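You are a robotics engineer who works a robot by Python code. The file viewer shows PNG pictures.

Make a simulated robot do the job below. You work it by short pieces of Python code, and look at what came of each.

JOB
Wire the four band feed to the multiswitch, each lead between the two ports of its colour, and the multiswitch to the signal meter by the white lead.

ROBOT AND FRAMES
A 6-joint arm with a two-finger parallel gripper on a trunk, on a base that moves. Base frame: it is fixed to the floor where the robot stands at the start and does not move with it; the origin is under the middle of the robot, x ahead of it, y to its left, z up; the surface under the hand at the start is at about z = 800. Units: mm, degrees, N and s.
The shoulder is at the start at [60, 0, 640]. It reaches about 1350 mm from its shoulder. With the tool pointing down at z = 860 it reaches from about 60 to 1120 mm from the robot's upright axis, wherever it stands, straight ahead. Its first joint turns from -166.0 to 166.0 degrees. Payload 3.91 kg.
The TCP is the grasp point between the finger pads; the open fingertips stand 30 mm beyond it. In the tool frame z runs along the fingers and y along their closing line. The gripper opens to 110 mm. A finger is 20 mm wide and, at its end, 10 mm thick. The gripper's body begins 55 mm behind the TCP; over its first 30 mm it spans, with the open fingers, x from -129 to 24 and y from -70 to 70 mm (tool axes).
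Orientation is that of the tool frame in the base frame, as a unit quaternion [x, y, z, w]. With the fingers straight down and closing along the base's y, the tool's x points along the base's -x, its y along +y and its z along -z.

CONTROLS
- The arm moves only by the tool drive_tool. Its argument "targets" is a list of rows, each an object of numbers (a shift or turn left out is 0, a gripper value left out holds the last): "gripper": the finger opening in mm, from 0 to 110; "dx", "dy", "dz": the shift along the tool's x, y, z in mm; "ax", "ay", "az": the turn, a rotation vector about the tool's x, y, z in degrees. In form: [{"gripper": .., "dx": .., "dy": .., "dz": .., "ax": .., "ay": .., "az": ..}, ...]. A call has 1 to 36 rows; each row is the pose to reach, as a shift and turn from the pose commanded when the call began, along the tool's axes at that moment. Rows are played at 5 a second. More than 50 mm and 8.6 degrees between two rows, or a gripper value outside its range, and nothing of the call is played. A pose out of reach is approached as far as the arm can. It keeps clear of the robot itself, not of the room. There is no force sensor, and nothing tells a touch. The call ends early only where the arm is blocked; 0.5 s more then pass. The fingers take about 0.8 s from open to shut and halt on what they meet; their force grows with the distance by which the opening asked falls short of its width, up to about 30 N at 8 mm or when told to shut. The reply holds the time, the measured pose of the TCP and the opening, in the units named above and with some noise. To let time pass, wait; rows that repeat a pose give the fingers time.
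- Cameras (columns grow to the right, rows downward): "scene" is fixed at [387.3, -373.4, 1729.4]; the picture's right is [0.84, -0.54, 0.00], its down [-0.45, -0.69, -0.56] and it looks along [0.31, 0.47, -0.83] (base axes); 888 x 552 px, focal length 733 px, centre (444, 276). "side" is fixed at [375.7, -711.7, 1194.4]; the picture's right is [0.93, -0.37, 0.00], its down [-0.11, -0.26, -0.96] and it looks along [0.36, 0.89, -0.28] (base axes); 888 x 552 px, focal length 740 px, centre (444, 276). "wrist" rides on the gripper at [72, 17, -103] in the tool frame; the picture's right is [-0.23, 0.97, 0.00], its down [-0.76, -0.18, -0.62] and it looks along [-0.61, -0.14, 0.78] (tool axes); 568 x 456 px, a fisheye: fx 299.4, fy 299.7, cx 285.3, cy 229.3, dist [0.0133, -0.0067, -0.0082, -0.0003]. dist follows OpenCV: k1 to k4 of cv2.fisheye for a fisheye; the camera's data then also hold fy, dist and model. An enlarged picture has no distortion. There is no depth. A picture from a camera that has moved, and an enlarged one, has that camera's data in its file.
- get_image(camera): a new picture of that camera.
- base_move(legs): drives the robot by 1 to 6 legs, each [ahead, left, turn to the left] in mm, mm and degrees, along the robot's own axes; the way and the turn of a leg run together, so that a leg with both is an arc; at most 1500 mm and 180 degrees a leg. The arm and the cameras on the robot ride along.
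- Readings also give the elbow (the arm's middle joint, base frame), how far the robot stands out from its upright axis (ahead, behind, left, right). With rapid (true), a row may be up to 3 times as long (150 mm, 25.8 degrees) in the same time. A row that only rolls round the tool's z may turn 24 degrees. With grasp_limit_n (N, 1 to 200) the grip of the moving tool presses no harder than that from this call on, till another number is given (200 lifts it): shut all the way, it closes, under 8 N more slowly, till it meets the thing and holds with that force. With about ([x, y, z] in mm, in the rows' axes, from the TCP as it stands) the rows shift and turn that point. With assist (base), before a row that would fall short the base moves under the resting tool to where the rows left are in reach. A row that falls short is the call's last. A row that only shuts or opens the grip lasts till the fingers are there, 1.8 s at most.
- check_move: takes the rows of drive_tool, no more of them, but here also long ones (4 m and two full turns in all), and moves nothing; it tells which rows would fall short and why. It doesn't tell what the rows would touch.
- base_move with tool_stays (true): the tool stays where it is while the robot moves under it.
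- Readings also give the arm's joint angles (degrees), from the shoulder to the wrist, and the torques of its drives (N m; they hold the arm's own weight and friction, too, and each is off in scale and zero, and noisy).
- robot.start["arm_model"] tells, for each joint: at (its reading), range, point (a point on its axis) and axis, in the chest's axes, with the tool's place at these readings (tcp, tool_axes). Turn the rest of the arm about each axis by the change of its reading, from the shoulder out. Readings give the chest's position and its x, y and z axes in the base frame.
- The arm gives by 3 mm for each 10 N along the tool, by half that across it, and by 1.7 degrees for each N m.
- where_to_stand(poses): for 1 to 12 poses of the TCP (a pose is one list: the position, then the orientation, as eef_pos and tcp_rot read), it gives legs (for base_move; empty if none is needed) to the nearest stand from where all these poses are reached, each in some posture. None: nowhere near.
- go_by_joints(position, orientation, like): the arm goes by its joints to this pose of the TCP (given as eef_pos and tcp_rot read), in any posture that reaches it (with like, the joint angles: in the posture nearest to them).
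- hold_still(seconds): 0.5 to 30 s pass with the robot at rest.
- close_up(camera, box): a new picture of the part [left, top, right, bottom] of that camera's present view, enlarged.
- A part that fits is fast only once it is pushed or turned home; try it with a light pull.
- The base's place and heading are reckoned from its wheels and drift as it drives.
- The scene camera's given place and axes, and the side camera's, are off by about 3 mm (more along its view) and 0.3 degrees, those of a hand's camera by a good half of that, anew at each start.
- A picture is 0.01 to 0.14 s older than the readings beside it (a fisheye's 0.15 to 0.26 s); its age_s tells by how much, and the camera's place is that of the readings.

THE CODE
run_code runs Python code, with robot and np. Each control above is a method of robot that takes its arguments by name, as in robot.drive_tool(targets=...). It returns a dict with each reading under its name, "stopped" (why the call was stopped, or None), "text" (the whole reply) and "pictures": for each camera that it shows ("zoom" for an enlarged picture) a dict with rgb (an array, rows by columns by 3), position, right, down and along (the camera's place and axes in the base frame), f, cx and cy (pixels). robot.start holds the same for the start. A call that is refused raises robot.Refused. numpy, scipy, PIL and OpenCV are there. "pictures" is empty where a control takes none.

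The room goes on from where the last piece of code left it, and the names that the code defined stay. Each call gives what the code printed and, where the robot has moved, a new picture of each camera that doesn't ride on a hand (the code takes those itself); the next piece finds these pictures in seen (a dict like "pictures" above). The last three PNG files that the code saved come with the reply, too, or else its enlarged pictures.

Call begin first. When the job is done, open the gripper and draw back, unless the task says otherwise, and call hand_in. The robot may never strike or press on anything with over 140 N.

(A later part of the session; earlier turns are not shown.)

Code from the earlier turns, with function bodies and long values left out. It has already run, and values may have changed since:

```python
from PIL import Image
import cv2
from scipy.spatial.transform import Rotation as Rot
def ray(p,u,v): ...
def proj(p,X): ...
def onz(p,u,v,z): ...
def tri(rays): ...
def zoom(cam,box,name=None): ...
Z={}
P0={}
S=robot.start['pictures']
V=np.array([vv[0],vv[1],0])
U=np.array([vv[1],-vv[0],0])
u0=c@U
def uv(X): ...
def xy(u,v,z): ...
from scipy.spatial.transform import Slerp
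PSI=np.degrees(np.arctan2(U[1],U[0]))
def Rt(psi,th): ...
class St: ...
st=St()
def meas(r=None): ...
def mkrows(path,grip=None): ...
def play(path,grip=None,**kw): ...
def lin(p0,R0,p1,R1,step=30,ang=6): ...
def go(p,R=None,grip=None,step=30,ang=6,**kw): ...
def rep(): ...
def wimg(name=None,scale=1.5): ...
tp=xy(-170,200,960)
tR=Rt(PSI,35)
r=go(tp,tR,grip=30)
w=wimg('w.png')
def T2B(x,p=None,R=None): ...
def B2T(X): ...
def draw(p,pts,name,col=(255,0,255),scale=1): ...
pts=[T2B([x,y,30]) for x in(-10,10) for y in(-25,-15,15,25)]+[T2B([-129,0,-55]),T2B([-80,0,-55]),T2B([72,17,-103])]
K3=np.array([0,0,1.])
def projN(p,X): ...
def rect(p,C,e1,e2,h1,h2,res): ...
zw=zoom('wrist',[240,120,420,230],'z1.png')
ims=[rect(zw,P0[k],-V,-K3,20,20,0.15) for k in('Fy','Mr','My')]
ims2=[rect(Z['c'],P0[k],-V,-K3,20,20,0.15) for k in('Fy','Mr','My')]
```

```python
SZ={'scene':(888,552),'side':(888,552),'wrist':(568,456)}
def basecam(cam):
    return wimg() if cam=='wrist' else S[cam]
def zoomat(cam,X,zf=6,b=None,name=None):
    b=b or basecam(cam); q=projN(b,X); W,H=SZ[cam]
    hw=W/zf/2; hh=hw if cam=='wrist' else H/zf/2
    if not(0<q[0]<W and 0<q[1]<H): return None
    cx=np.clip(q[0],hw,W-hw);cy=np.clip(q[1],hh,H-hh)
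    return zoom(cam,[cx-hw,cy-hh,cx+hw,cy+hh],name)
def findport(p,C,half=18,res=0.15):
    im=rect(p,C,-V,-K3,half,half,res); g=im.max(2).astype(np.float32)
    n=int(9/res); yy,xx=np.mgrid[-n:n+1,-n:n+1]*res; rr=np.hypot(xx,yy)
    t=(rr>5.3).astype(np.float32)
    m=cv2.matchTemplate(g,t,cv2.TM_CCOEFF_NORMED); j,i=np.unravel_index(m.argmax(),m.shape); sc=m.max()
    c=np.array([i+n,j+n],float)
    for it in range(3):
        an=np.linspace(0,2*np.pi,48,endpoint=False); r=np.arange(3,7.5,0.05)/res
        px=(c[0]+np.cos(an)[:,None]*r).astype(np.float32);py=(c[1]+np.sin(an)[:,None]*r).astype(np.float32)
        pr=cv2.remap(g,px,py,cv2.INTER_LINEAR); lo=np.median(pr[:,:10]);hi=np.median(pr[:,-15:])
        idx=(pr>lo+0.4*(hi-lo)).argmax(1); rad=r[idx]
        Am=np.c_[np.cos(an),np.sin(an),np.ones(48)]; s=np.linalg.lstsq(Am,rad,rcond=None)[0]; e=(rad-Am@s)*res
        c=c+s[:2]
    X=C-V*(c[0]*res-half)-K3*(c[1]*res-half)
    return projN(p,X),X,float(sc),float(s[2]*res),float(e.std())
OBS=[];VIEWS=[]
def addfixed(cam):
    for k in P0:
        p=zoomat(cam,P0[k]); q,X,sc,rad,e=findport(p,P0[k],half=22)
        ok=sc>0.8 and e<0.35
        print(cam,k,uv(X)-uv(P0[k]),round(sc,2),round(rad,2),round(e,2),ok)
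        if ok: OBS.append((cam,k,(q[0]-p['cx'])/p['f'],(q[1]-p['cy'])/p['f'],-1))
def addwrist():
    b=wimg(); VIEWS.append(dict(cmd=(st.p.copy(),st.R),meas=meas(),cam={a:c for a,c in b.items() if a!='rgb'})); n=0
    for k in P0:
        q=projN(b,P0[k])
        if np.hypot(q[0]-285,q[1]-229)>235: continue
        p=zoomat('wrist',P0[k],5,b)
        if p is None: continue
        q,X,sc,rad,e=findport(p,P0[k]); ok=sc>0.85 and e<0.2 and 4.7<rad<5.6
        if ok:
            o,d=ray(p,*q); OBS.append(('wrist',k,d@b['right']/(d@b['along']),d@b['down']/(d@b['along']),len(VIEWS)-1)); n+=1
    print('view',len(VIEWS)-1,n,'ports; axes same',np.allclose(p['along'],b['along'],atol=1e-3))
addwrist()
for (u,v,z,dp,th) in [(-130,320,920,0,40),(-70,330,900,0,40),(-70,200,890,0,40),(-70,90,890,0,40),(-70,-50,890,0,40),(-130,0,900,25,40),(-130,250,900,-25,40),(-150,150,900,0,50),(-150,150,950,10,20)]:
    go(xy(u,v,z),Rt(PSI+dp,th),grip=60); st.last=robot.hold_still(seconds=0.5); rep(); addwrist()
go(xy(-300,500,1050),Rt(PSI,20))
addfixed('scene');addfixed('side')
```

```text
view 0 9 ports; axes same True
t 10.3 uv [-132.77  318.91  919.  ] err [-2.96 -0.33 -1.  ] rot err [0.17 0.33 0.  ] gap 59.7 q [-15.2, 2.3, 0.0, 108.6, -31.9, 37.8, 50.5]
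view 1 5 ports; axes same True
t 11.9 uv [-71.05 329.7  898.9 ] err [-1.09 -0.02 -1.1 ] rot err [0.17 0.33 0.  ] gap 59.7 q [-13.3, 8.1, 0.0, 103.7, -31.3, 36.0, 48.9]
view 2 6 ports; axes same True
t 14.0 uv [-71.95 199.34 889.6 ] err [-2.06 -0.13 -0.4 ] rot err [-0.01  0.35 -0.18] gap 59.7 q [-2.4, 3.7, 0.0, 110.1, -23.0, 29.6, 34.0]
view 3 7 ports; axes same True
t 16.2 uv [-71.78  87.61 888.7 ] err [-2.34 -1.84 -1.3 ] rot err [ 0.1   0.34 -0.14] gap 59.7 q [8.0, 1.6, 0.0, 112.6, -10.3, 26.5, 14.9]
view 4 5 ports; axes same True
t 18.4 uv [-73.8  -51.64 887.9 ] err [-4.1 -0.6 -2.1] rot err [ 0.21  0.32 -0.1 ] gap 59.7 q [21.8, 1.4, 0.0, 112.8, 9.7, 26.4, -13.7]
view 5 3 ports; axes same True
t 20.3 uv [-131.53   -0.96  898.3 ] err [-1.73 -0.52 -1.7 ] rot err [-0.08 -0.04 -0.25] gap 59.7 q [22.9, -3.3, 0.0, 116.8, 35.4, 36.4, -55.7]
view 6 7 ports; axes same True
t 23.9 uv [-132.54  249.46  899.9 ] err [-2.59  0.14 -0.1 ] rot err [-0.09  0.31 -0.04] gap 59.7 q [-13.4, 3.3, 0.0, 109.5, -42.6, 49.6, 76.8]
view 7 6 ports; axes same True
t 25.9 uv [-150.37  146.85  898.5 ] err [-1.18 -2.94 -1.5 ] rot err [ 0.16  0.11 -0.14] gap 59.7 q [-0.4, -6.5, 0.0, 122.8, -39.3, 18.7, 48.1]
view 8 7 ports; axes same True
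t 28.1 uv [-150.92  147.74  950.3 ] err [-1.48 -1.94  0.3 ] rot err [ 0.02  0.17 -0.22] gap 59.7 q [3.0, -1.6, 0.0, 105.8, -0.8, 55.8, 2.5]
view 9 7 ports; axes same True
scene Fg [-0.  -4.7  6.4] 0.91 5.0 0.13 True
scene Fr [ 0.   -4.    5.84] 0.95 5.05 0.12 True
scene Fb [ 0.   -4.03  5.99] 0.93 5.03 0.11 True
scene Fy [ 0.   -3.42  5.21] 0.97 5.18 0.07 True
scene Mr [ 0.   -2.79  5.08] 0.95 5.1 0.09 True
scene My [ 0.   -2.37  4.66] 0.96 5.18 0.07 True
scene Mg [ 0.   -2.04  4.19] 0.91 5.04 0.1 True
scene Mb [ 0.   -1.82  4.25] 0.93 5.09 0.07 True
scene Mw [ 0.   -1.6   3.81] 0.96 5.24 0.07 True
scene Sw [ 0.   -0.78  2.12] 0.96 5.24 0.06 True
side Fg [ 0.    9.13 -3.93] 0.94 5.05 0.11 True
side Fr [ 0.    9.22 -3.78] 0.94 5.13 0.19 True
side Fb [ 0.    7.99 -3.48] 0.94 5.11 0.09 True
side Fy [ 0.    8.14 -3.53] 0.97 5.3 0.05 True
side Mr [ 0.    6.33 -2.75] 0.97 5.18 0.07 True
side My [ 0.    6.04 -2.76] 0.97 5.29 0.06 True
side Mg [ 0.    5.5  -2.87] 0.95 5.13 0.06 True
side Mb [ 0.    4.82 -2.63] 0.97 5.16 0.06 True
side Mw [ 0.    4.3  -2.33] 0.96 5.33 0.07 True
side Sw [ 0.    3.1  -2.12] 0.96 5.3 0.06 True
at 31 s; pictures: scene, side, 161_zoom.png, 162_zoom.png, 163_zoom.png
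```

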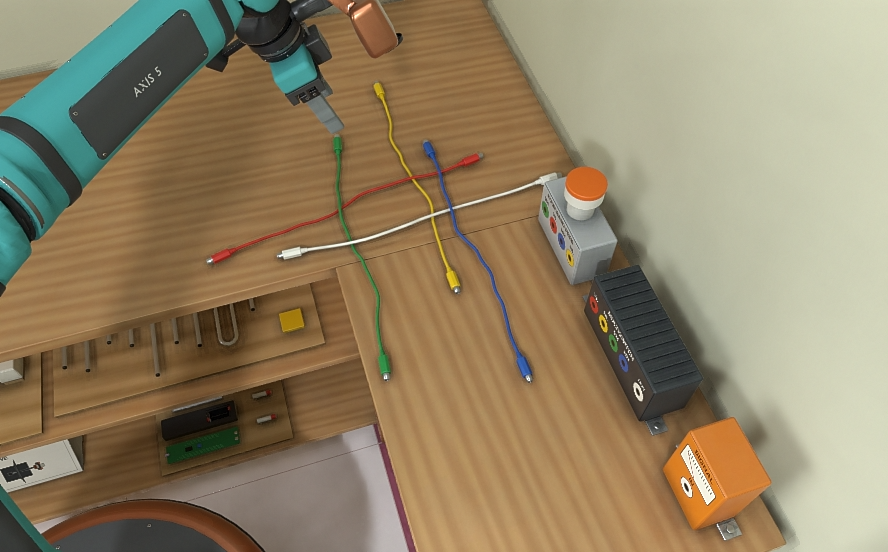

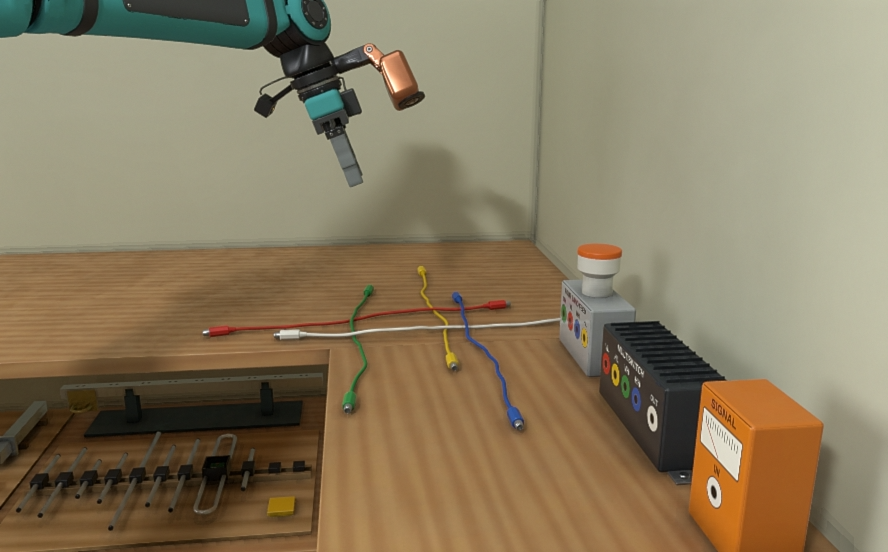

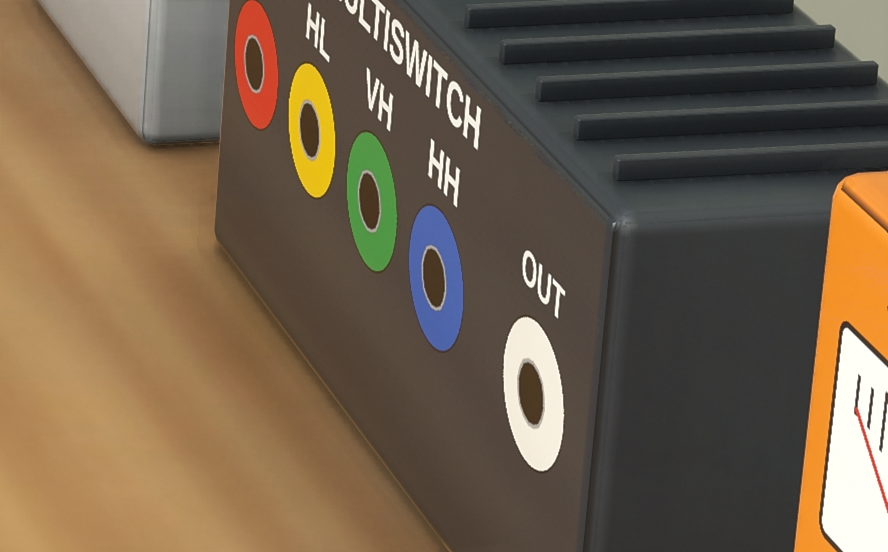

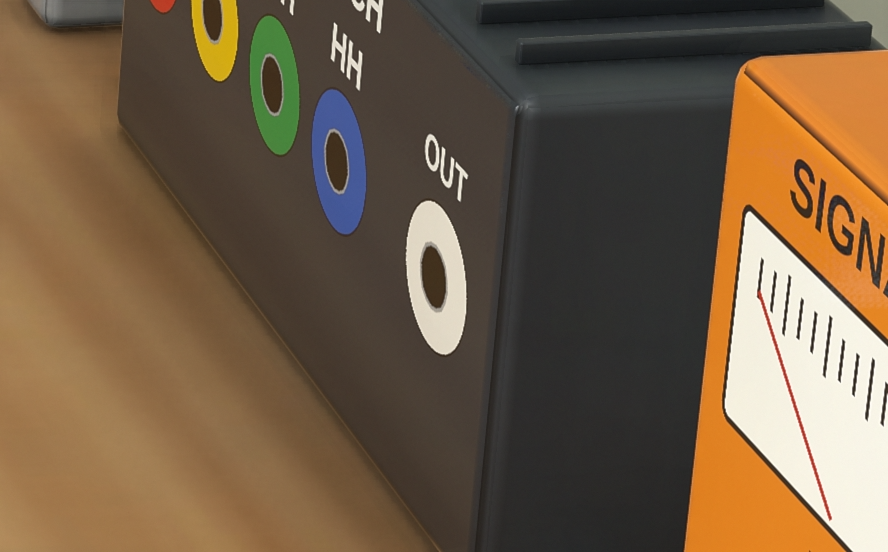

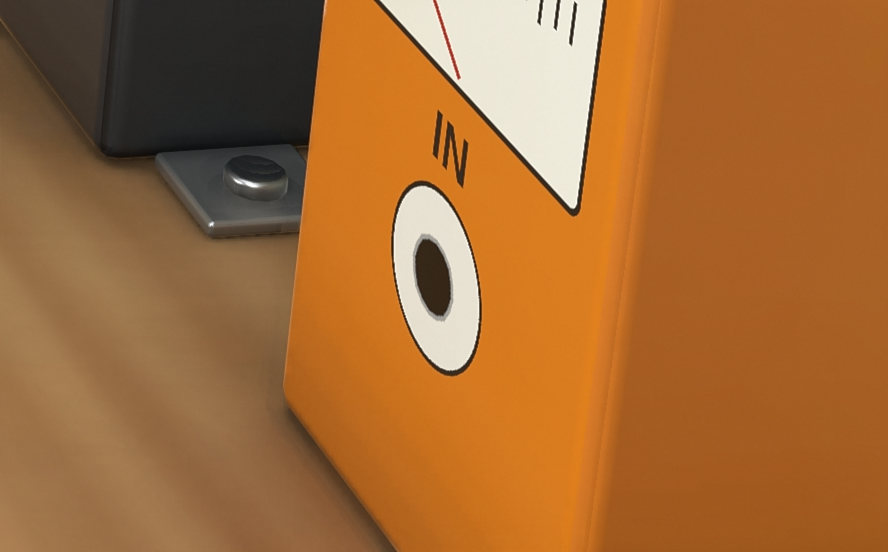

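```python
from scipy.optimize import least_squares
def camR(p): return Rot.from_matrix(np.c_[p['right'],p['down'],p['along']])
he_p=np.mean([v['meas'][1].inv().apply(v['cam']['position']-v['meas'][0]) for v in VIEWS],0)
he_R=Rot.concatenate([v['meas'][1].inv()*camR(v['cam']) for v in VIEWS]).mean()
print(he_p,he_R.as_matrix().T)
keys=list(P0)
def unpack(x):
    d={}
    d['scene']=(S['scene']['position']+x[0:3],camR(S['scene'])*Rot.from_rotvec(x[3:6],degrees=True))
    d['side']=(S['side']['position']+x[6:9],camR(S['side'])*Rot.from_rotvec(x[9:12],degrees=True))
    d['he']=(he_p+x[12:15],he_R*Rot.from_rotvec(x[15:18],degrees=True))
    a=np.radians(PSI+x[18]);Un=np.array([np.cos(a),np.sin(a),0]);Vn=np.array([-np.sin(a),np.cos(a),0])
    d['U'],d['V'],d['u0']=Un,Vn,u0+x[19]
    d['P']={k:Un*(u0+x[19])+Vn*(uv(P0[k])[1]+x[21+i])+K3*(846+x[20]) for i,k in enumerate(keys)}
    return d
def resid(x,base='meas',parts=False):
    d=unpack(x);r=[]
    tv=[(v[base][0]+x[31+6*i:34+6*i],Rot.from_rotvec(x[34+6*i:37+6*i],degrees=True)*v[base][1]) for i,v in enumerate(VIEWS)]
    cv=[(p+R.apply(d['he'][0]),R*d['he'][1]) for p,R in tv]
    for cam,k,a,b,i in OBS:
        p,R=cv[i] if cam=='wrist' else d[cam]
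        c=R.inv().apply(d['P'][k]-p); r+=[(c[0]-a*c[2])/0.15,(c[1]-b*c[2])/0.15]
    if parts: return np.array(r)*0.15,tv
    r+=list(x[0:3]/3)+list(x[3:6]/0.3)+list(x[6:9]/3)+list(x[9:12]/0.3)+list(x[12:15]/1.5)+list(x[15:18]/0.17)
    for i in range(len(VIEWS)): r+=list(x[31+6*i:34+6*i]/0.8)+list(x[34+6*i:37+6*i]/0.13)
    return np.array(r)
for base in('cmd','meas'):
    sol=least_squares(resid,np.zeros(31+6*len(VIEWS)),args=(base,));x=sol.x
    e,tv=resid(x,base,True);print(base,'cost',sol.cost,'rms',e.std(),abs(e).max());print(x[:6],x[6:12],x[12:18],x[18:21]);print(x[31:].reshape(-1,6))
    CAL=unpack(x);print({k:round(float(X@CAL['V']),2) for k,X in CAL['P'].items()},CAL['u0'])
```

```text
[  71.3    16.54 -103.57] [[-0.23  0.97 -0.  ]
 [-0.76 -0.18 -0.62]
 [-0.61 -0.14  0.78]]
cmd cost 12.68428274614373 rms 0.02619269281844303 0.09866612995341484
[ 0.35  0.82 -1.25 -0.21 -0.2  -0.3 ] [ 0.89  2.75  1.63 -0.07 -0.01 -0.11] [ 0.41 -0.41  0.42 -0.08 -0.02 -0.09] [ 0.17 -3.83  3.75]
[[ 0.38  0.62  0.06  0.09 -0.04 -0.05]
 [-0.59  0.39 -0.31 -0.02  0.05 -0.01]
 [-0.09  0.67  0.05 -0.05  0.02 -0.  ]
 [-0.27 -0.37  0.38 -0.02 -0.    0.01]
 [ 0.26 -0.26 -0.19 -0.   -0.   -0.01]
 [-1.13 -0.54 -0.51  0.05  0.02 -0.02]
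 [ 0.11  0.26  0.24 -0.07  0.   -0.19]
 [ 0.51 -0.02  0.25 -0.15  0.01  0.1 ]
 [ 0.72 -1.01  0.02  0.05 -0.04  0.09]
 [ 0.03  0.02 -0.02  0.03 -0.01  0.08]]
{'Fg': 374.71, 'Fr': 342.66, 'Fb': 310.66, 'Fy': 278.66, 'Mr': 193.6, 'My': 161.6, 'Mg': 129.59, 'Mb': 97.57, 'Mw': 53.53, 'Sw': -78.56} 836.3173508821496
meas cost 13.49697834517262 rms 0.02500184535461432 0.09453408002340781
[-0.41  0.01 -1.34 -0.17 -0.23 -0.17] [-0.29  3.    0.61 -0.04  0.04  0.04] [-0.7   0.97  0.47 -0.01  0.02 -0.11] [ 0.05 -4.92  2.53]
[[-0.29  0.66  0.1   0.02  0.01 -0.06]
 [ 0.16 -0.13  0.21 -0.04 -0.01 -0.01]
 [-0.78 -0.01  0.21 -0.09  0.03 -0.1 ]
 [-0.11 -1.09 -0.33  0.07 -0.01  0.01]
 [ 0.48  0.49 -0.05  0.   -0.01 -0.01]
 [ 0.48 -1.15  0.34 -0.04 -0.01 -0.06]
 [-0.2  -0.55  0.32  0.02 -0.02 -0.11]
 [ 0.74 -0.23 -0.37  0.01  0.    0.04]
 [-0.2   0.98  0.29 -0.05  0.    0.11]
 [-0.23  0.81 -0.67  0.08  0.05  0.16]]
{'Fg': 376.86, 'Fr': 344.76, 'Fb': 312.66, 'Fy': 280.58, 'Mr': 195.35, 'My': 163.29, 'Mg': 131.22, 'Mb': 99.17, 'Mw': 55.07, 'Sw': -77.18} 835.2272101740555
at 31 s; pictures: none, as the robot has not moved
```

```python
Pc=np.array([v['cmd'][0] for v in VIEWS]);Pm=np.array([v['meas'][0] for v in VIEWS])
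G=Rot.concatenate([v['meas'][1]*v['cmd'][1].inv() for v in VIEWS]).mean();print(G.as_rotvec(degrees=True))
G=Rot.from_quat([0,1,0,0])*Rot.from_quat(robot.start['tcp_rot']).inv();print(G.as_rotvec(degrees=True))
Gt=(Pm-G.apply(Pc)).mean(0);print((Pm-G.apply(Pc)-Gt).std(0), G.apply(robot.start['eef_pos'])+Gt)
for v in VIEWS: v['cmd']=(G.apply(v['cmd'][0])+Gt,G*v['cmd'][1])
st.p,st.R=G.apply(st.p)+Gt,G*st.R
print([ (v['meas'][1]*v['cmd'][1].inv()).as_rotvec(degrees=True) for v in VIEWS])
he_p=np.array([72,17,-103.])
sol=least_squares(resid,np.zeros(31+6*len(VIEWS)),args=('cmd',));x=sol.x
e,tv=resid(x,'cmd',True);print('cost',sol.cost,'rms',e.std(),abs(e).max());print(x[:6],x[6:12],x[12:18],x[18:21]);print(x[31:].reshape(-1,6))
CAL=unpack(x);print({k:round(float(X@CAL['V']),2) for k,X in CAL['P'].items()},CAL['u0'])
```

```text
[ 0.08  0.23 -0.12]
[ 0.11  0.11 -0.11]
[0.83 1.   0.61] [ 541.17  444.01 1105.09]
[array([ 0.02,  0.01, -0.02]), array([0.05, 0.21, 0.12]), array([0.05, 0.21, 0.12]), array([-0.12,  0.24, -0.07]), array([-0.02,  0.22, -0.03]), array([0.09, 0.21, 0.01]), array([-0.19, -0.16, -0.14]), array([-0.21,  0.19,  0.08]), array([ 0.05, -0.01, -0.02]), array([-0.09,  0.05, -0.11])]
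cost 12.840492227405612 rms 0.026211309319462018 0.09807292565035654
[-0.3   0.53 -1.8  -0.26 -0.24 -0.17] [-0.76  2.59  0.57 -0.08  0.01  0.05] [-0.21 -0.63  0.2  -0.1  -0.01 -0.17] [ 0.09 -5.81  2.3 ]
[[ 0.39  0.64  0.02  0.09 -0.04 -0.05]
 [-0.66  0.4  -0.5  -0.02  0.06 -0.01]
 [-0.17  0.68 -0.15 -0.04  0.03  0.  ]
 [-0.3  -0.36  0.36 -0.02 -0.    0.01]
 [ 0.3  -0.26 -0.07 -0.   -0.   -0.  ]
 [-1.02 -0.54 -0.19  0.05  0.01 -0.02]
 [ 0.26  0.18  0.39 -0.09 -0.01 -0.18]
 [ 0.43  0.06  0.22 -0.15  0.02  0.11]
 [ 0.69 -1.02  0.01  0.05 -0.04  0.1 ]
 [ 0.15  0.01 -0.01  0.01 -0.01  0.07]]
{'Fg': 374.5, 'Fr': 342.46, 'Fb': 310.46, 'Fy': 278.47, 'Mr': 193.43, 'My': 161.43, 'Mg': 129.42, 'Mb': 97.41, 'Mw': 53.38, 'Sw': -78.7} 834.3365875027085
at 31 s; pictures: none, as the robot has not moved
```

```python
U,V,u0,P=CAL['U'],CAL['V'],CAL['u0'],CAL['P'];PSI=np.degrees(np.arctan2(U[1],U[0]));PZ=P['Mr'][2]
def fix(p,cam):
    q=dict(p)
    if cam=='wrist': pos,R=st.p+st.R.apply(CAL['he'][0]),st.R*CAL['he'][1]
    else: pos,R=CAL[cam]
    M=R.as_matrix();q.update(position=pos,right=M[:,0],down=M[:,1],along=M[:,2]);return q
def img(cam): return fix(robot.get_image(camera=cam)['pictures'][cam],cam)
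def basecam(cam): return fix(S[cam],cam)
def zat(cam,X,zf=6,name=None):
    p=zoomat(cam,X,zf,basecam(cam),name)
    return None if p is None else fix(p,cam)
def topmap(name='map.png',z=804,ur=(-560,110),vr=(-160,820),res=0.9):
    p=img('scene'); C=xy(np.mean(ur),np.mean(vr),z)
    h1,h2=(vr[1]-vr[0])/2,(ur[1]-ur[0])/2
    q=projN(p,np.array([xy(a,b,z) for a in ur for b in vr])); 
    box=[max(0,q[:,0].min()),max(0,q[:,1].min()),min(888,q[:,0].max()),min(552,q[:,1].max())]
    p=fix(zoom('scene',box),'scene')
    im=rect(p,C,-V,-U,h1,h2,res).copy()
    for v in range(int(np.ceil(vr[0]/100))*100,vr[1]+1,100):
        x=int((vr[1]-v)/res);cv2.line(im,(x,0),(x,8),(255,255,255),1);cv2.putText(im,str(v),(x-12,22),0,0.4,(255,255,255),1)
        for u in range(int(np.ceil(ur[0]/100))*100,ur[1]+1,100): cv2.drawMarker(im,(x,int((ur[1]-u)/res)),(0,0,0),cv2.MARKER_CROSS,5,1)
    for u in range(int(np.ceil(ur[0]/100))*100,ur[1]+1,100):
        cv2.putText(im,str(u),(2,int((ur[1]-u)/res)+4),0,0.4,(255,255,255),1)
    Image.fromarray(im).save(name)
topmap()
g=fix(Z['g'],'scene');h=fix(Z['h'],'side')
print('tip',uv(tri([ray(g,448,396),ray(h,443,359)])[0]),tri([ray(g,448,396),ray(h,443,359)])[1])
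for a,b in [((358,190),(366,187)),((388,182),(407,186)),((412,328),(404,277)),((446,319),(448,275)),((466,323),(479,298))]:
    X,e=tri([ray(g,*a),ray(h,*b)]);print(uv(X),e)
X,e=tri([ray(fix(Z['a'],'scene'),367,529),ray(fix(Z['c'],'side'),299,299)]);print('feed foot',uv(X),e)
print('horn',uv(tri([ray(basecam('scene'),586,183),ray(basecam('side'),599.5,249)])[0]))
```

```text
tip [-117.19  126.89  807.52] [0.07, 0.07]
[-119.56  163.38  814.05] [0.24, 0.24]
[-114.12  163.35  813.85] [0.09, 0.09]
[-120.16  137.2   814.12] [0.16, 0.16]
[-114.35  137.02  814.14] [0.18, 0.18]
[-110.35  136.88  810.6 ] [0.01, 0.01]
feed foot [  2.56 260.47 801.63] [0.42, 0.42]
horn [ 29.11 324.91 953.64]
at 31 s; pictures: map.png
```

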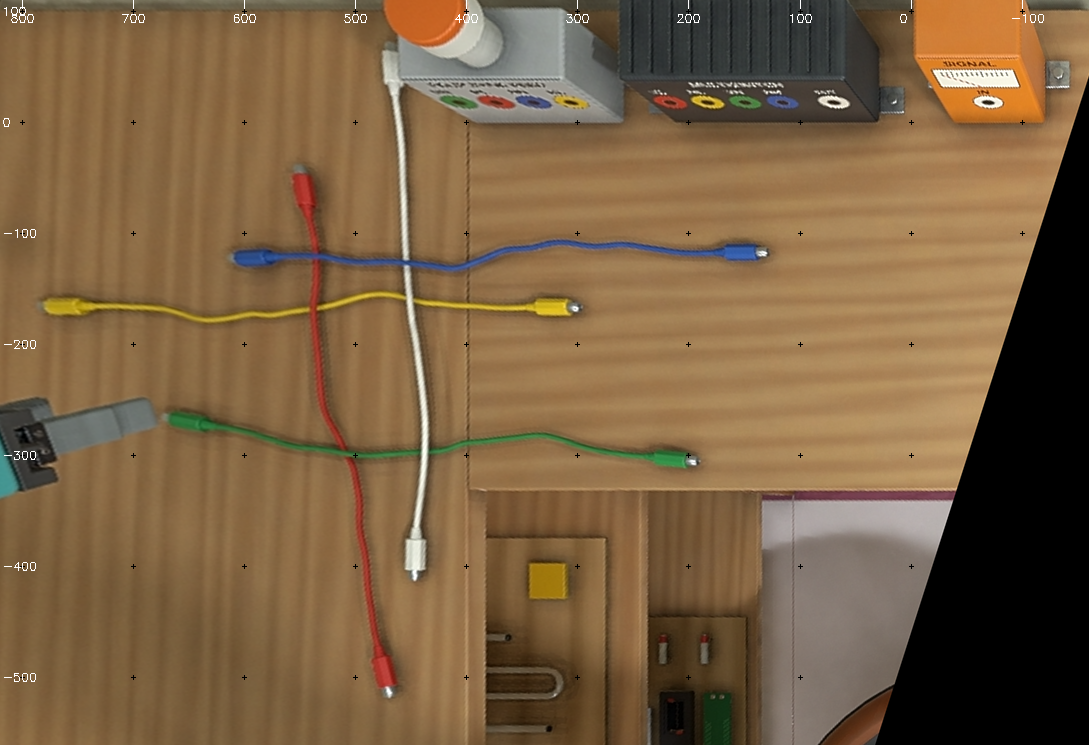

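```python
from scipy.spatial import ConvexHull
from scipy.ndimage import map_coordinates, gaussian_filter
DIM=dict(L=28.,tip=10.,rt=4.75,ap=7.0)
def ring(x,r,n,ph=0.):
    a=ph+np.arange(n)*2*np.pi/n; return np.c_[np.full(n,x),r*np.cos(a),r*np.sin(a)]
def parts():
    L=DIM['L'];rc=DIM['ap']/np.cos(np.pi/8);ph=np.pi/8;t=DIM['tip'];rt=DIM['rt']
    return [np.vstack([ring(0,rc-0.9,8,ph),ring(-0.9,rc,8,ph),ring(-L+0.9,rc,8,ph),ring(-L,rc-0.9,8,ph)]),
            np.vstack([ring(0,rt,24),ring(t-1.8,rt,24),ring(t-0.6,rt-0.4,24),ring(t,rt-1.1,24)]),
            np.vstack([ring(-L,3.8,16),ring(-L-10,2.8,16)])]
def plugR(psi,pitch,roll): return Rot.from_euler('ZYX',[psi,-pitch,roll],degrees=True)
def plugpts(x,pts): return np.array(x[:3])+plugR(*x[3:6]).apply(pts)
def overlay(p,x,crop=None,size=440,col=(255,0,255),extra=()):
    im=p['rgb']; c=projN(p,plugpts(x,np.array([[-10,0,0.]]))[0]); 
    sc=p['f']/((np.array(x[:3])-p['position'])@p['along']); h=(crop or 36)*sc; k=size/(2*h)
    M=np.array([[k,0,size/2-k*c[0]],[0,k,size/2-k*c[1]]]); im=cv2.warpAffine(im,M,(size,size),flags=cv2.INTER_CUBIC)
    for pt in parts()[:2]:
        q=(projN(p,plugpts(x,pt))-c)*k+size/2; hh=ConvexHull(q).vertices
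        cv2.polylines(im,[np.round(q[hh]*8).astype(np.int32)],True,col,1,cv2.LINE_AA,3)
    for X in extra:
        q=(projN(p,X)-c)*k+size/2
        if q.ndim==1: cv2.drawMarker(im,(int(round(q[0])),int(round(q[1]))),(0,255,255),cv2.MARKER_CROSS,9,1)
        else: cv2.polylines(im,[np.round(q*8).astype(np.int32)],True,(0,255,255),1,cv2.LINE_AA,3)
    return im
def hidden(p,X,gap):
    o=B2T(p['position']);Xt=st.R.inv().apply(X-st.p);d=Xt-o;out=np.zeros(len(X),bool)
    for s in(-1,1):
        for lo,hi in[((-11,gap/2-0.7,-60),(11,gap/2+11,31)),((-11,gap/2,-60),(11,gap/2+17,8))]:
            lo=np.array(lo,float);hi=np.array(hi,float)
            if s<0: lo[1],hi[1]=-hi[1],-lo[1]
            t1=(lo-o)/d;t2=(hi-o)/d;tn=np.minimum(t1,t2).max(1);tf=np.maximum(t1,t2).min(1)
            out|=(tn<tf)&(tn<1.25)
    return out
def fitplug(views,x0,sig=(3,3,1,5,5,10),gap=None,rng=(3,2,1.2,0.8),verbose=True):
    x0=np.array(x0,float);x=x0.copy();sig=np.array(sig,float)
    ims=[gaussian_filter(p['rgb'].astype(np.float32),(0.8,0.8,0)) for p in views]
    for rg in rng:
        data=[]
        for p,im in zip(views,ims):
            PT=parts();Q=[projN(p,plugpts(x,pt)) for pt in PT];H=[ConvexHull(q) for q in Q]
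            sc=p['f']/((x[:3]-p['position'])@p['along'])
            M=[];N=[]
            for i in(0,1):
                vs=H[i].vertices
                for a,b in zip(vs,np.roll(vs,-1)):
                    e=Q[i][b]-Q[i][a];l=np.linalg.norm(e);n=np.array([e[1],-e[0]])/l;m=int(l/sc/0.7+0.6)
                    for t in (np.arange(m)+0.5)/max(m,1):
                        q=Q[i][a]+t*e
                        if any((H[j].equations[:,:2]@q+H[j].equations[:,2]).max()<0.8*sc for j in range(3) if j!=i): continue
                        M.append(PT[i][a]*(1-t)+PT[i][b]*t);N.append(n)
            M=np.array(M);N=np.array(N);Xw=plugpts(x,M);q=projN(p,Xw)
            keep=(q[:,0]>5)&(q[:,1]>5)&(q[:,0]<im.shape[1]-5)&(q[:,1]<im.shape[0]-5)
            if gap is not None: keep&=~hidden(p,Xw,gap)
            M,N,q=M[keep],N[keep],q[keep]
            if len(M)==0: continue
            s=np.arange(-rg,rg+1e-6,0.05);sp=q[:,None]+N[:,None]*s[None,:,None]*sc
            pr=np.stack([map_coordinates(im[...,c],[sp[...,1],sp[...,0]],order=1,mode='nearest') for c in range(3)],-1)
            pr=np.log(pr+12);mu=pr.mean(-1,keepdims=True);ft=np.concatenate([(pr-mu)*2,mu*0.8],-1)
            gr=np.linalg.norm(np.gradient(ft,axis=1),axis=-1)*np.exp(-0.5*(s/rg/1.2)**2)
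            j=gr.argmax(1);wt=np.clip(gr.max(1)/np.median(gr.max(1)),0,1)
            data.append((p,M,N,q+N*s[j][:,None]*sc,wt,sc))
        def f(x,pri=True):
            r=[wt*((projN(p,plugpts(x,M))-q)*N).sum(1)/sc/0.3 for p,M,N,q,wt,sc in data]
            if not pri: return r
            r=np.concatenate(r);r=np.sign(r)*np.sqrt(np.log1p(r*r))*0.5
            return np.r_[r,(x-x0)/sig]
        x=least_squares(f,x,diff_step=None,x_scale=1.0).x
    if verbose: print('fit uv',uv(x[:3]),'dpsi %.2f pitch %.2f roll %.1f'%(x[3]-PSI,x[4],x[5]),'med res',[(len(r),round(float(np.median(abs(r))*0.3),2)) for r in f(x,False)])
    return x
def show(views,x,name='o.png',**kw): Image.fromarray(np.hstack([overlay(p,x,**kw) for p in views])).save(name)
x=np.r_[xy(-117.2,136.5,807.2),PSI-90,0,0]
x=fitplug([g,h],x);show([g,h],x,size=600,crop=28)
```

```text
fit uv [-117.41  136.24  808.07] dpsi -90.70 pitch 2.83 roll 3.1 med res [(122, 0.05), (90, 0.1)]
at 31 s; pictures: o.png
```

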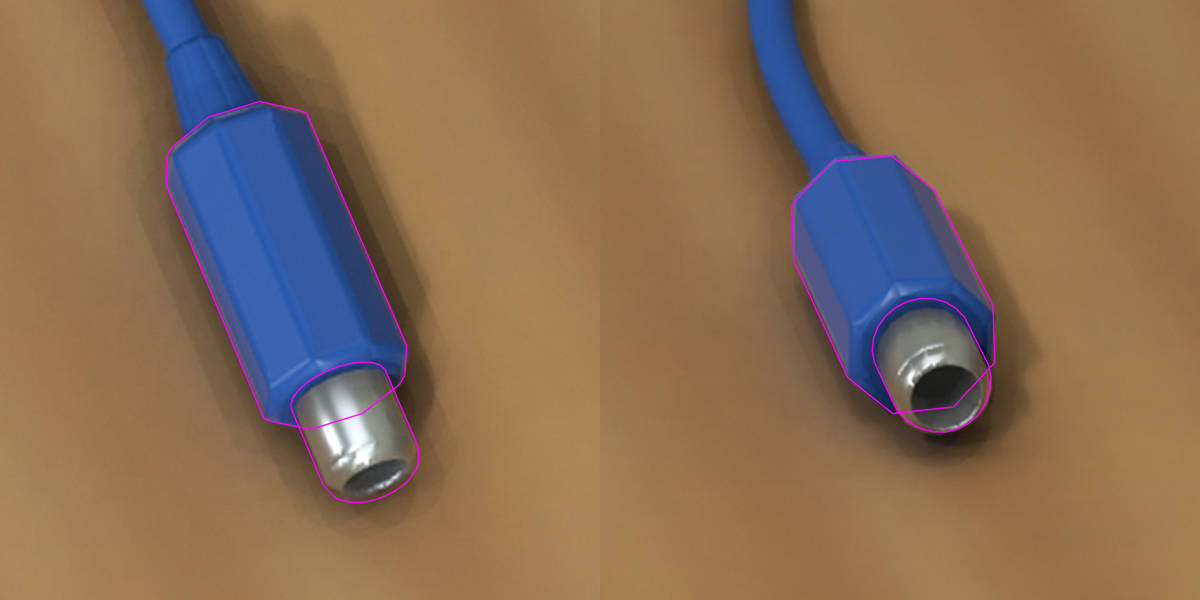

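```python
TH=40.
def hv(psi): return np.array([np.cos(np.radians(psi)),np.sin(np.radians(psi)),0])
def grasp_pose(x,th=None,back=30.):
    th=TH if th is None else th
    p=np.array(x[:3])-back*hv(x[3]);p[2]=800.2+10*np.sin(np.radians(th))+30*np.cos(np.radians(th))+0.6
    return p,Rt(x[3],th)
def views(x,cams=('wrist','scene','side')):
    X=plugpts(x,np.array([[-10,0,0.]]))[0]
    return [p for p in [zat(c,X,6 if c!='wrist' else 3.5) for c in cams] if p is not None]
x=np.r_[xy(-122,603,807.2),PSI+90,0,0]
vs=views(x,('scene','side'));x=fitplug(vs,x,sig=(5,5,0.5,5,2,10),rng=(5,3,2,1));show(vs,x,'o1.png')
gp,gR=grasp_pose(x)
print(robot.check_move(targets=mkrows([(gp+[0,0,80],gR),(gp,gR)]))['text'])
go(gp+[0,0,100],gR,grip=40);go(gp+[0,0,30],step=20);st.last=robot.hold_still(seconds=0.5);rep()
vs=views(x);show(vs,x,'o2.png')
```

```text
fit uv [-122.66  599.57  807.12] dpsi 90.62 pitch -6.07 roll 1.9 med res [(107, 0.12), (73, 0.12)]
every row is in reach
t 36.9 uv [-122.   569.1  859.6] err [ 0.2  -0.54 -0.61] rot err [ 0.07 -0.03 -0.02] gap 39.5 q [-17.8, 20.4, 0.0, 91.2, 43.0, 52.9, -79.9]
at 37 s; pictures: scene, side, o1.png, o2.png
```

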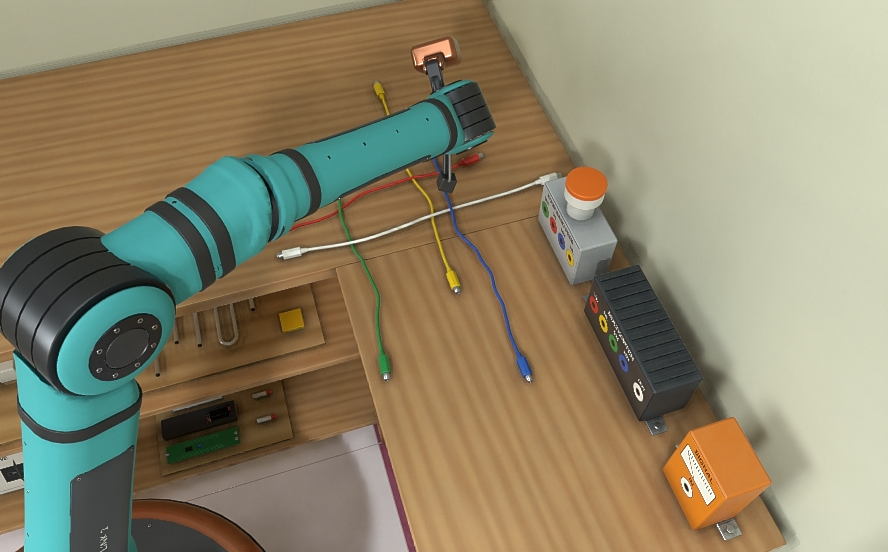

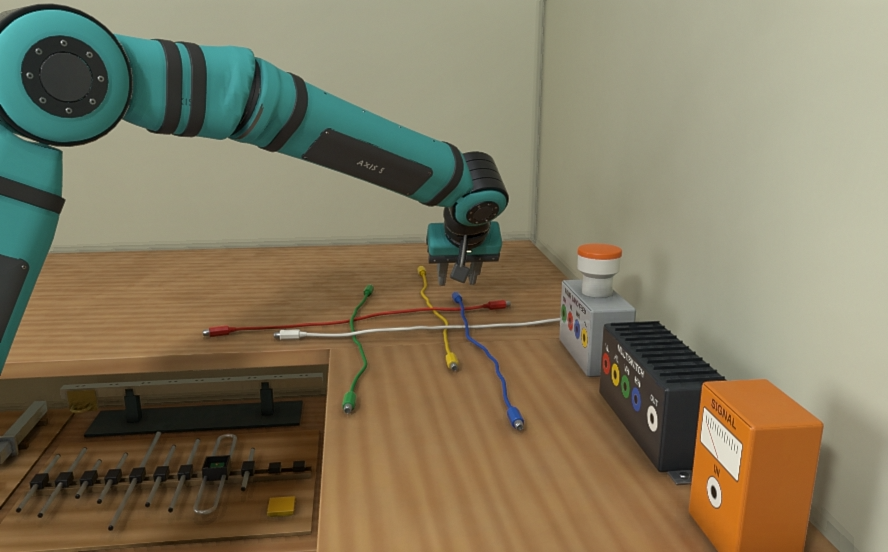

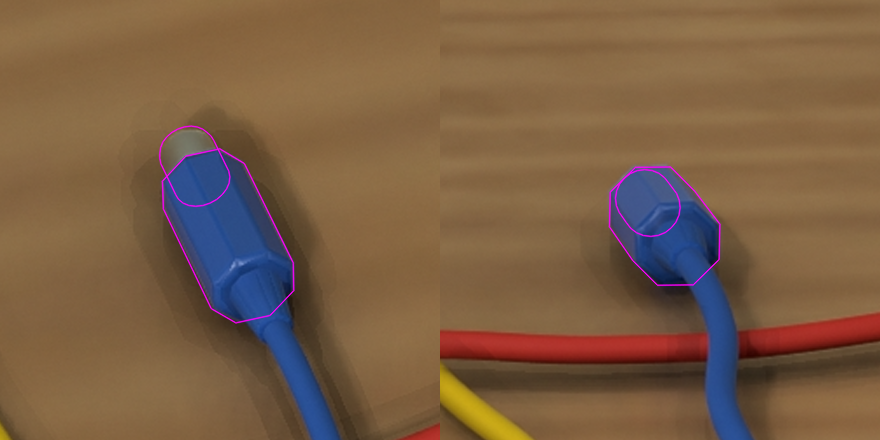

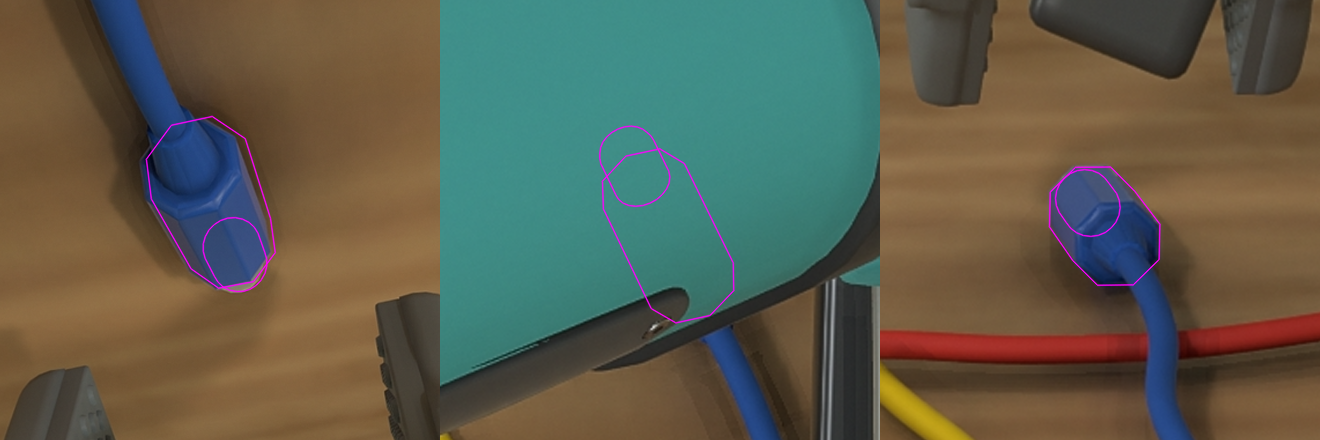

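```python
def tq(): return np.array(st.last['joint torques'])
go(gp+[0,0,8],grip=28,step=10);t0=tq();go(gp,step=4);rep();print(tq()-t0)
v1=views(x,('wrist','side'))
r=play([(st.p,st.R)]*1,grip=0);st.last=robot.hold_still(seconds=0.5);rep()
v2=views(x,('wrist','side'));show(v1+v2,x,'o.png',size=380)
```

```text
t 38.8 uv [-122.49  569.39  830.3 ] err [-0.2  -0.14  0.09] rot err [-0.06  0.14  0.03] gap 28.0 q [-17.8, 21.3, 0.0, 93.1, 44.4, 51.0, -82.2]
[ 0.53 -0.68  1.25 -0.2   0.04  0.19  0.08]
t 39.8 uv [-122.2   569.46  830.5 ] err [ 0.1  -0.14  0.29] rot err [-0.13  0.23  0.06] gap 12.4 q [-17.8, 21.3, 0.0, 93.0, 44.3, 51.0, -82.1]
at 40 s; pictures: scene, side, o.png
```

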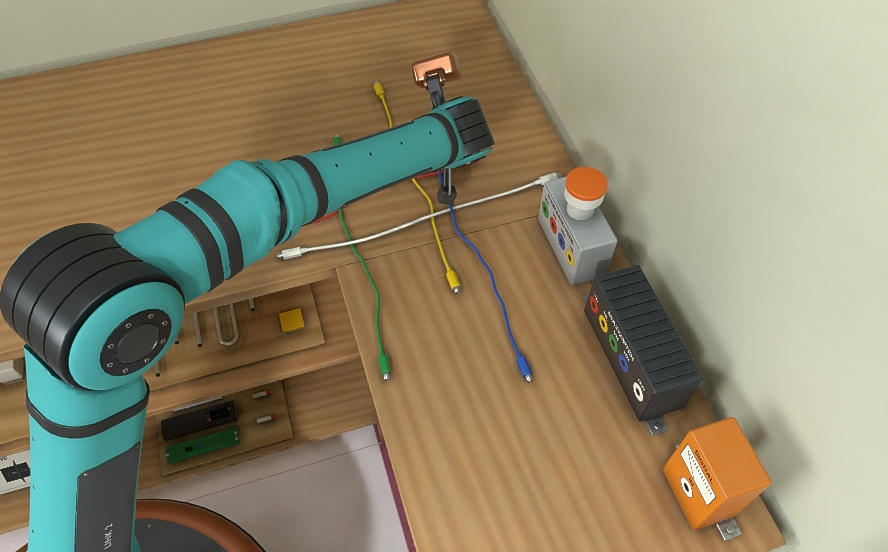

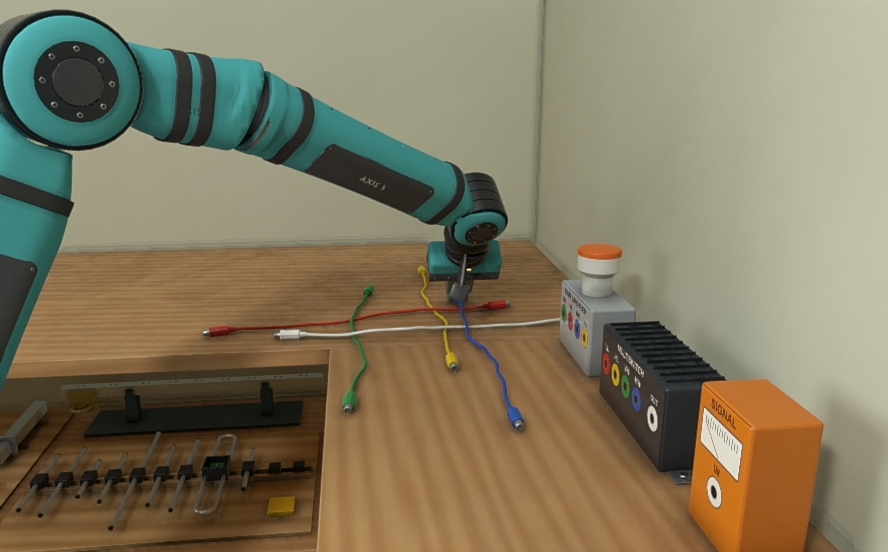

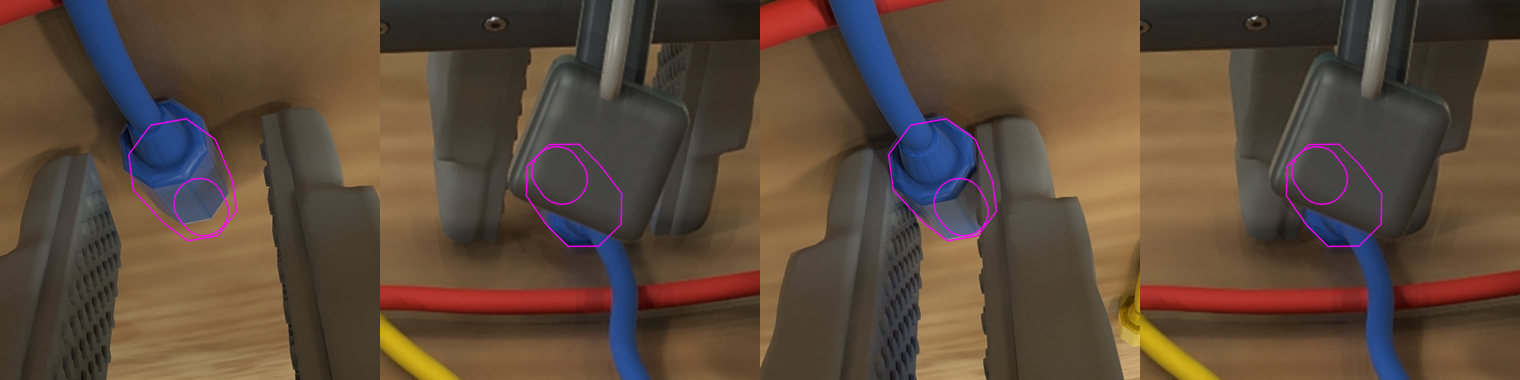

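```python
xh=x.copy()
def to_hand(x): return (B2T(x[:3]),st.R.inv()*plugR(*x[3:6]))
def from_hand(hh):
    e=(st.R*hh[1]).as_euler('ZYX',degrees=True);return np.r_[T2B(hh[0]),e[0],-e[1],e[2]]
HH=to_hand(x);print(HH[0])
go(st.p+[0,0,30],step=10)
go(xy(-122,500,930),Rt(PSI+60,TH),step=20)
go(xy(-110,400,930),Rt(PSI,TH),step=20);rep()
x=from_hand(HH);vs=views(x);show(vs,x,'o.png')
```

```text
[-8.14  0.   36.97]
t 45.2 uv [-109.88  400.27  929.3 ] err [ 0.19  0.23 -0.7 ] rot err [ 0.13 -0.14  0.17] gap 12.5 q [-20.7, 7.4, 0.0, 101.4, -34.1, 41.9, 55.5]
at 45 s; pictures: scene, side, o.png
```

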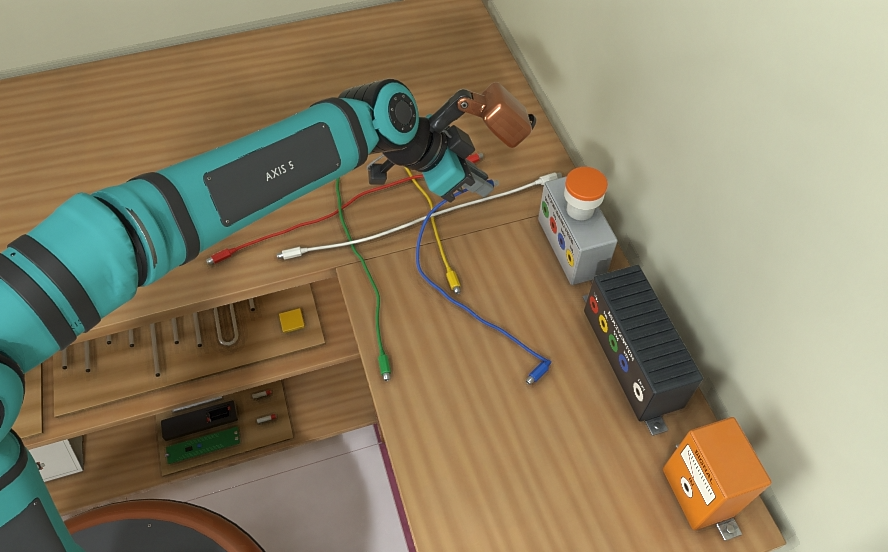

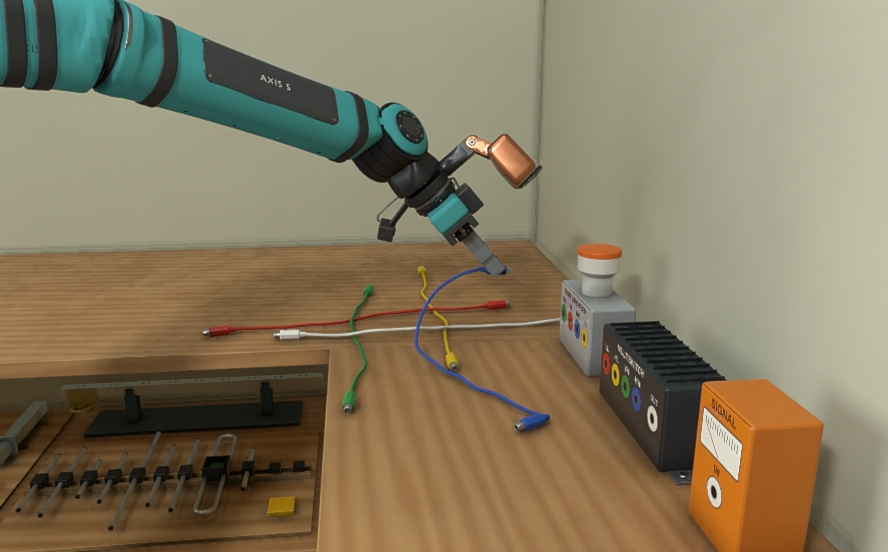

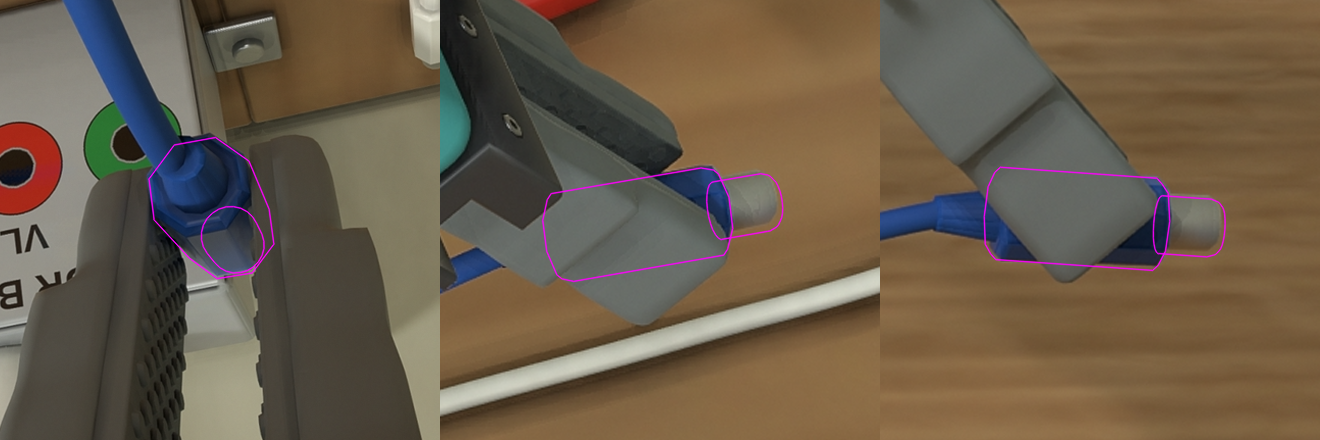

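```python
DIM.update(L=27.5,tip=9.2,rt=4.7,ap=6.9)
x=fitplug(vs,x,sig=(2,2,2,3,3,5),gap=12.5,rng=(1.5,1,0.7));show(vs,x,'o.png',size=520,crop=26)
print(to_hand(x)[0])
xx=fitplug([g,h],np.r_[xy(-117.2,136.5,807.2),PSI-90,0,0]);show([g,h],xx,'o1.png',size=600,crop=28)
topmap()
```

```text
fit uv [-79.86 400.66 907.35] dpsi 0.63 pitch -4.88 roll -0.8 med res [(20, 0.06), (39, 0.1), (65, 0.08)]
[-8.53  0.66 36.72]
fit uv [-117.32  136.21  807.78] dpsi -90.07 pitch 1.00 roll 0.5 med res [(119, 0.05), (90, 0.05)]
at 45 s; pictures: o.png, o1.png, map.png
```

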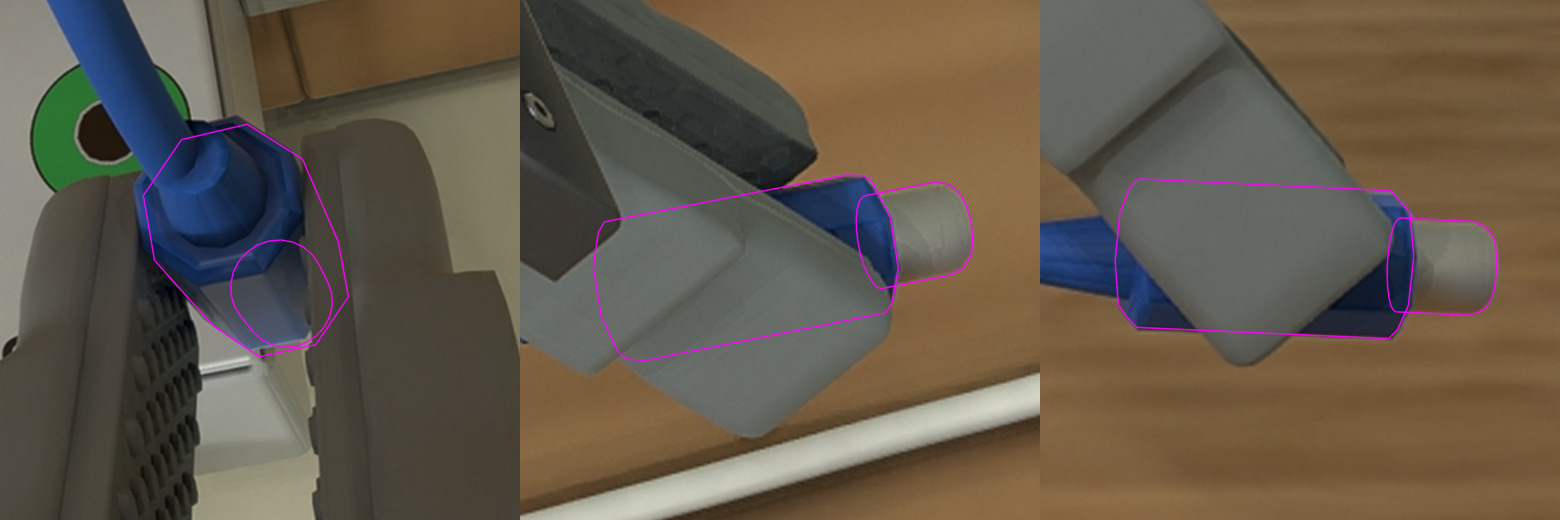

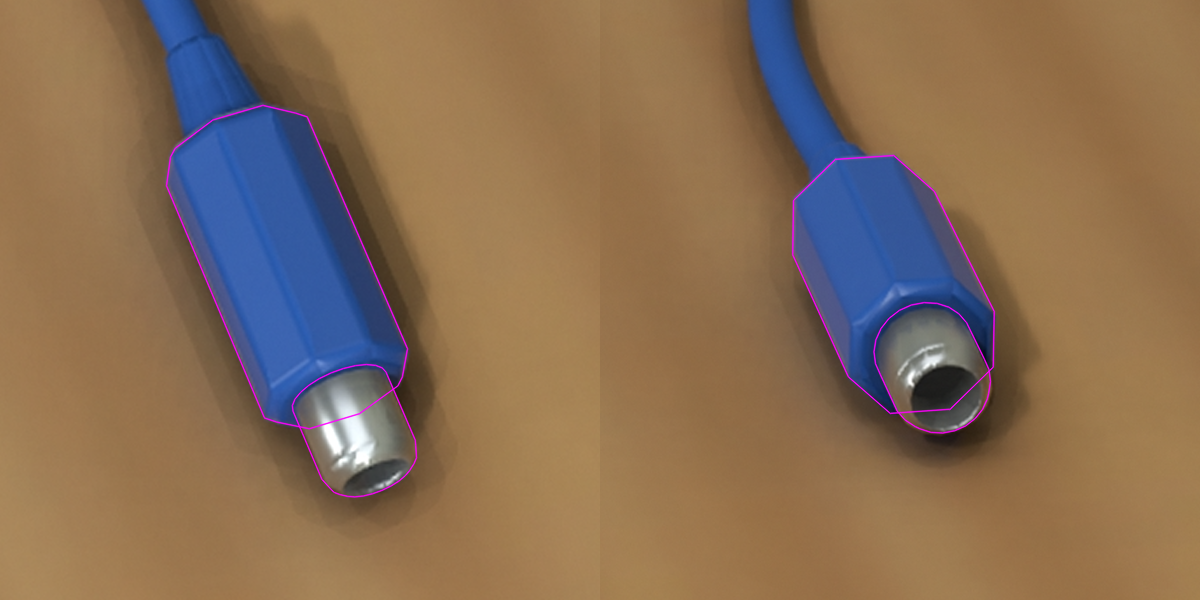

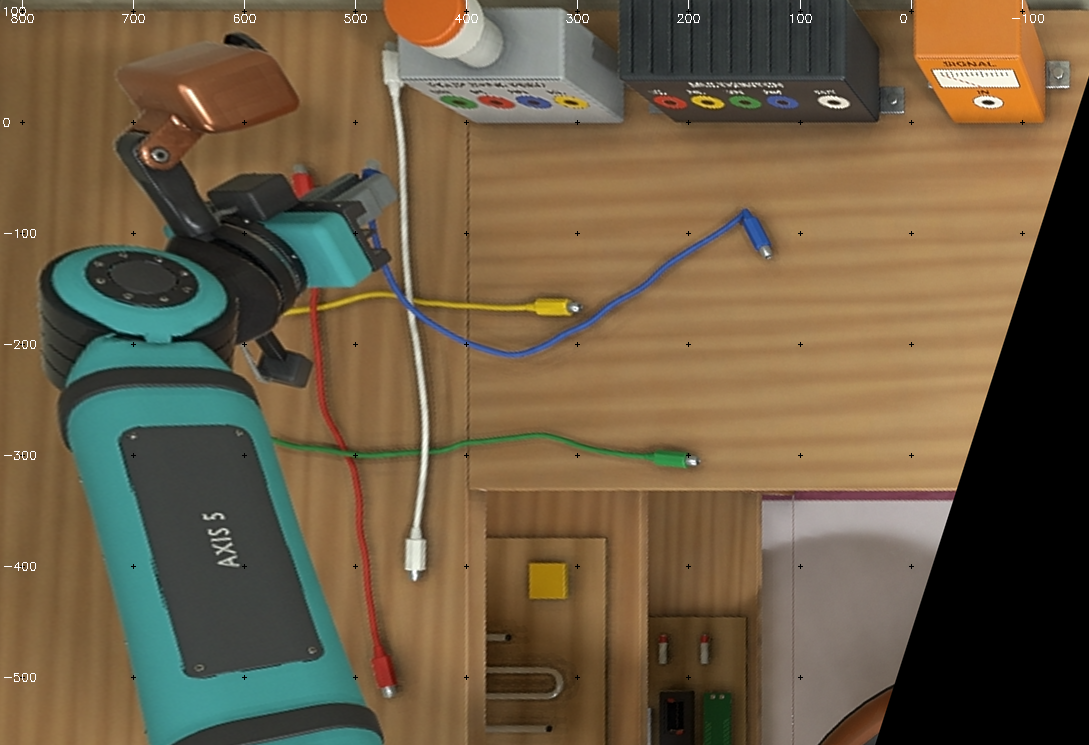

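```python
HH=to_hand(x)
a=zat('scene',xy(-100,150,807),6,'z1.png');b=zat('side',xy(-100,150,807),6,'z2.png');c=zat('side',xy(-150,350,850),3,'z3.png')
```

```text
at 45 s; pictures: z1.png, z2.png, z3.png
```

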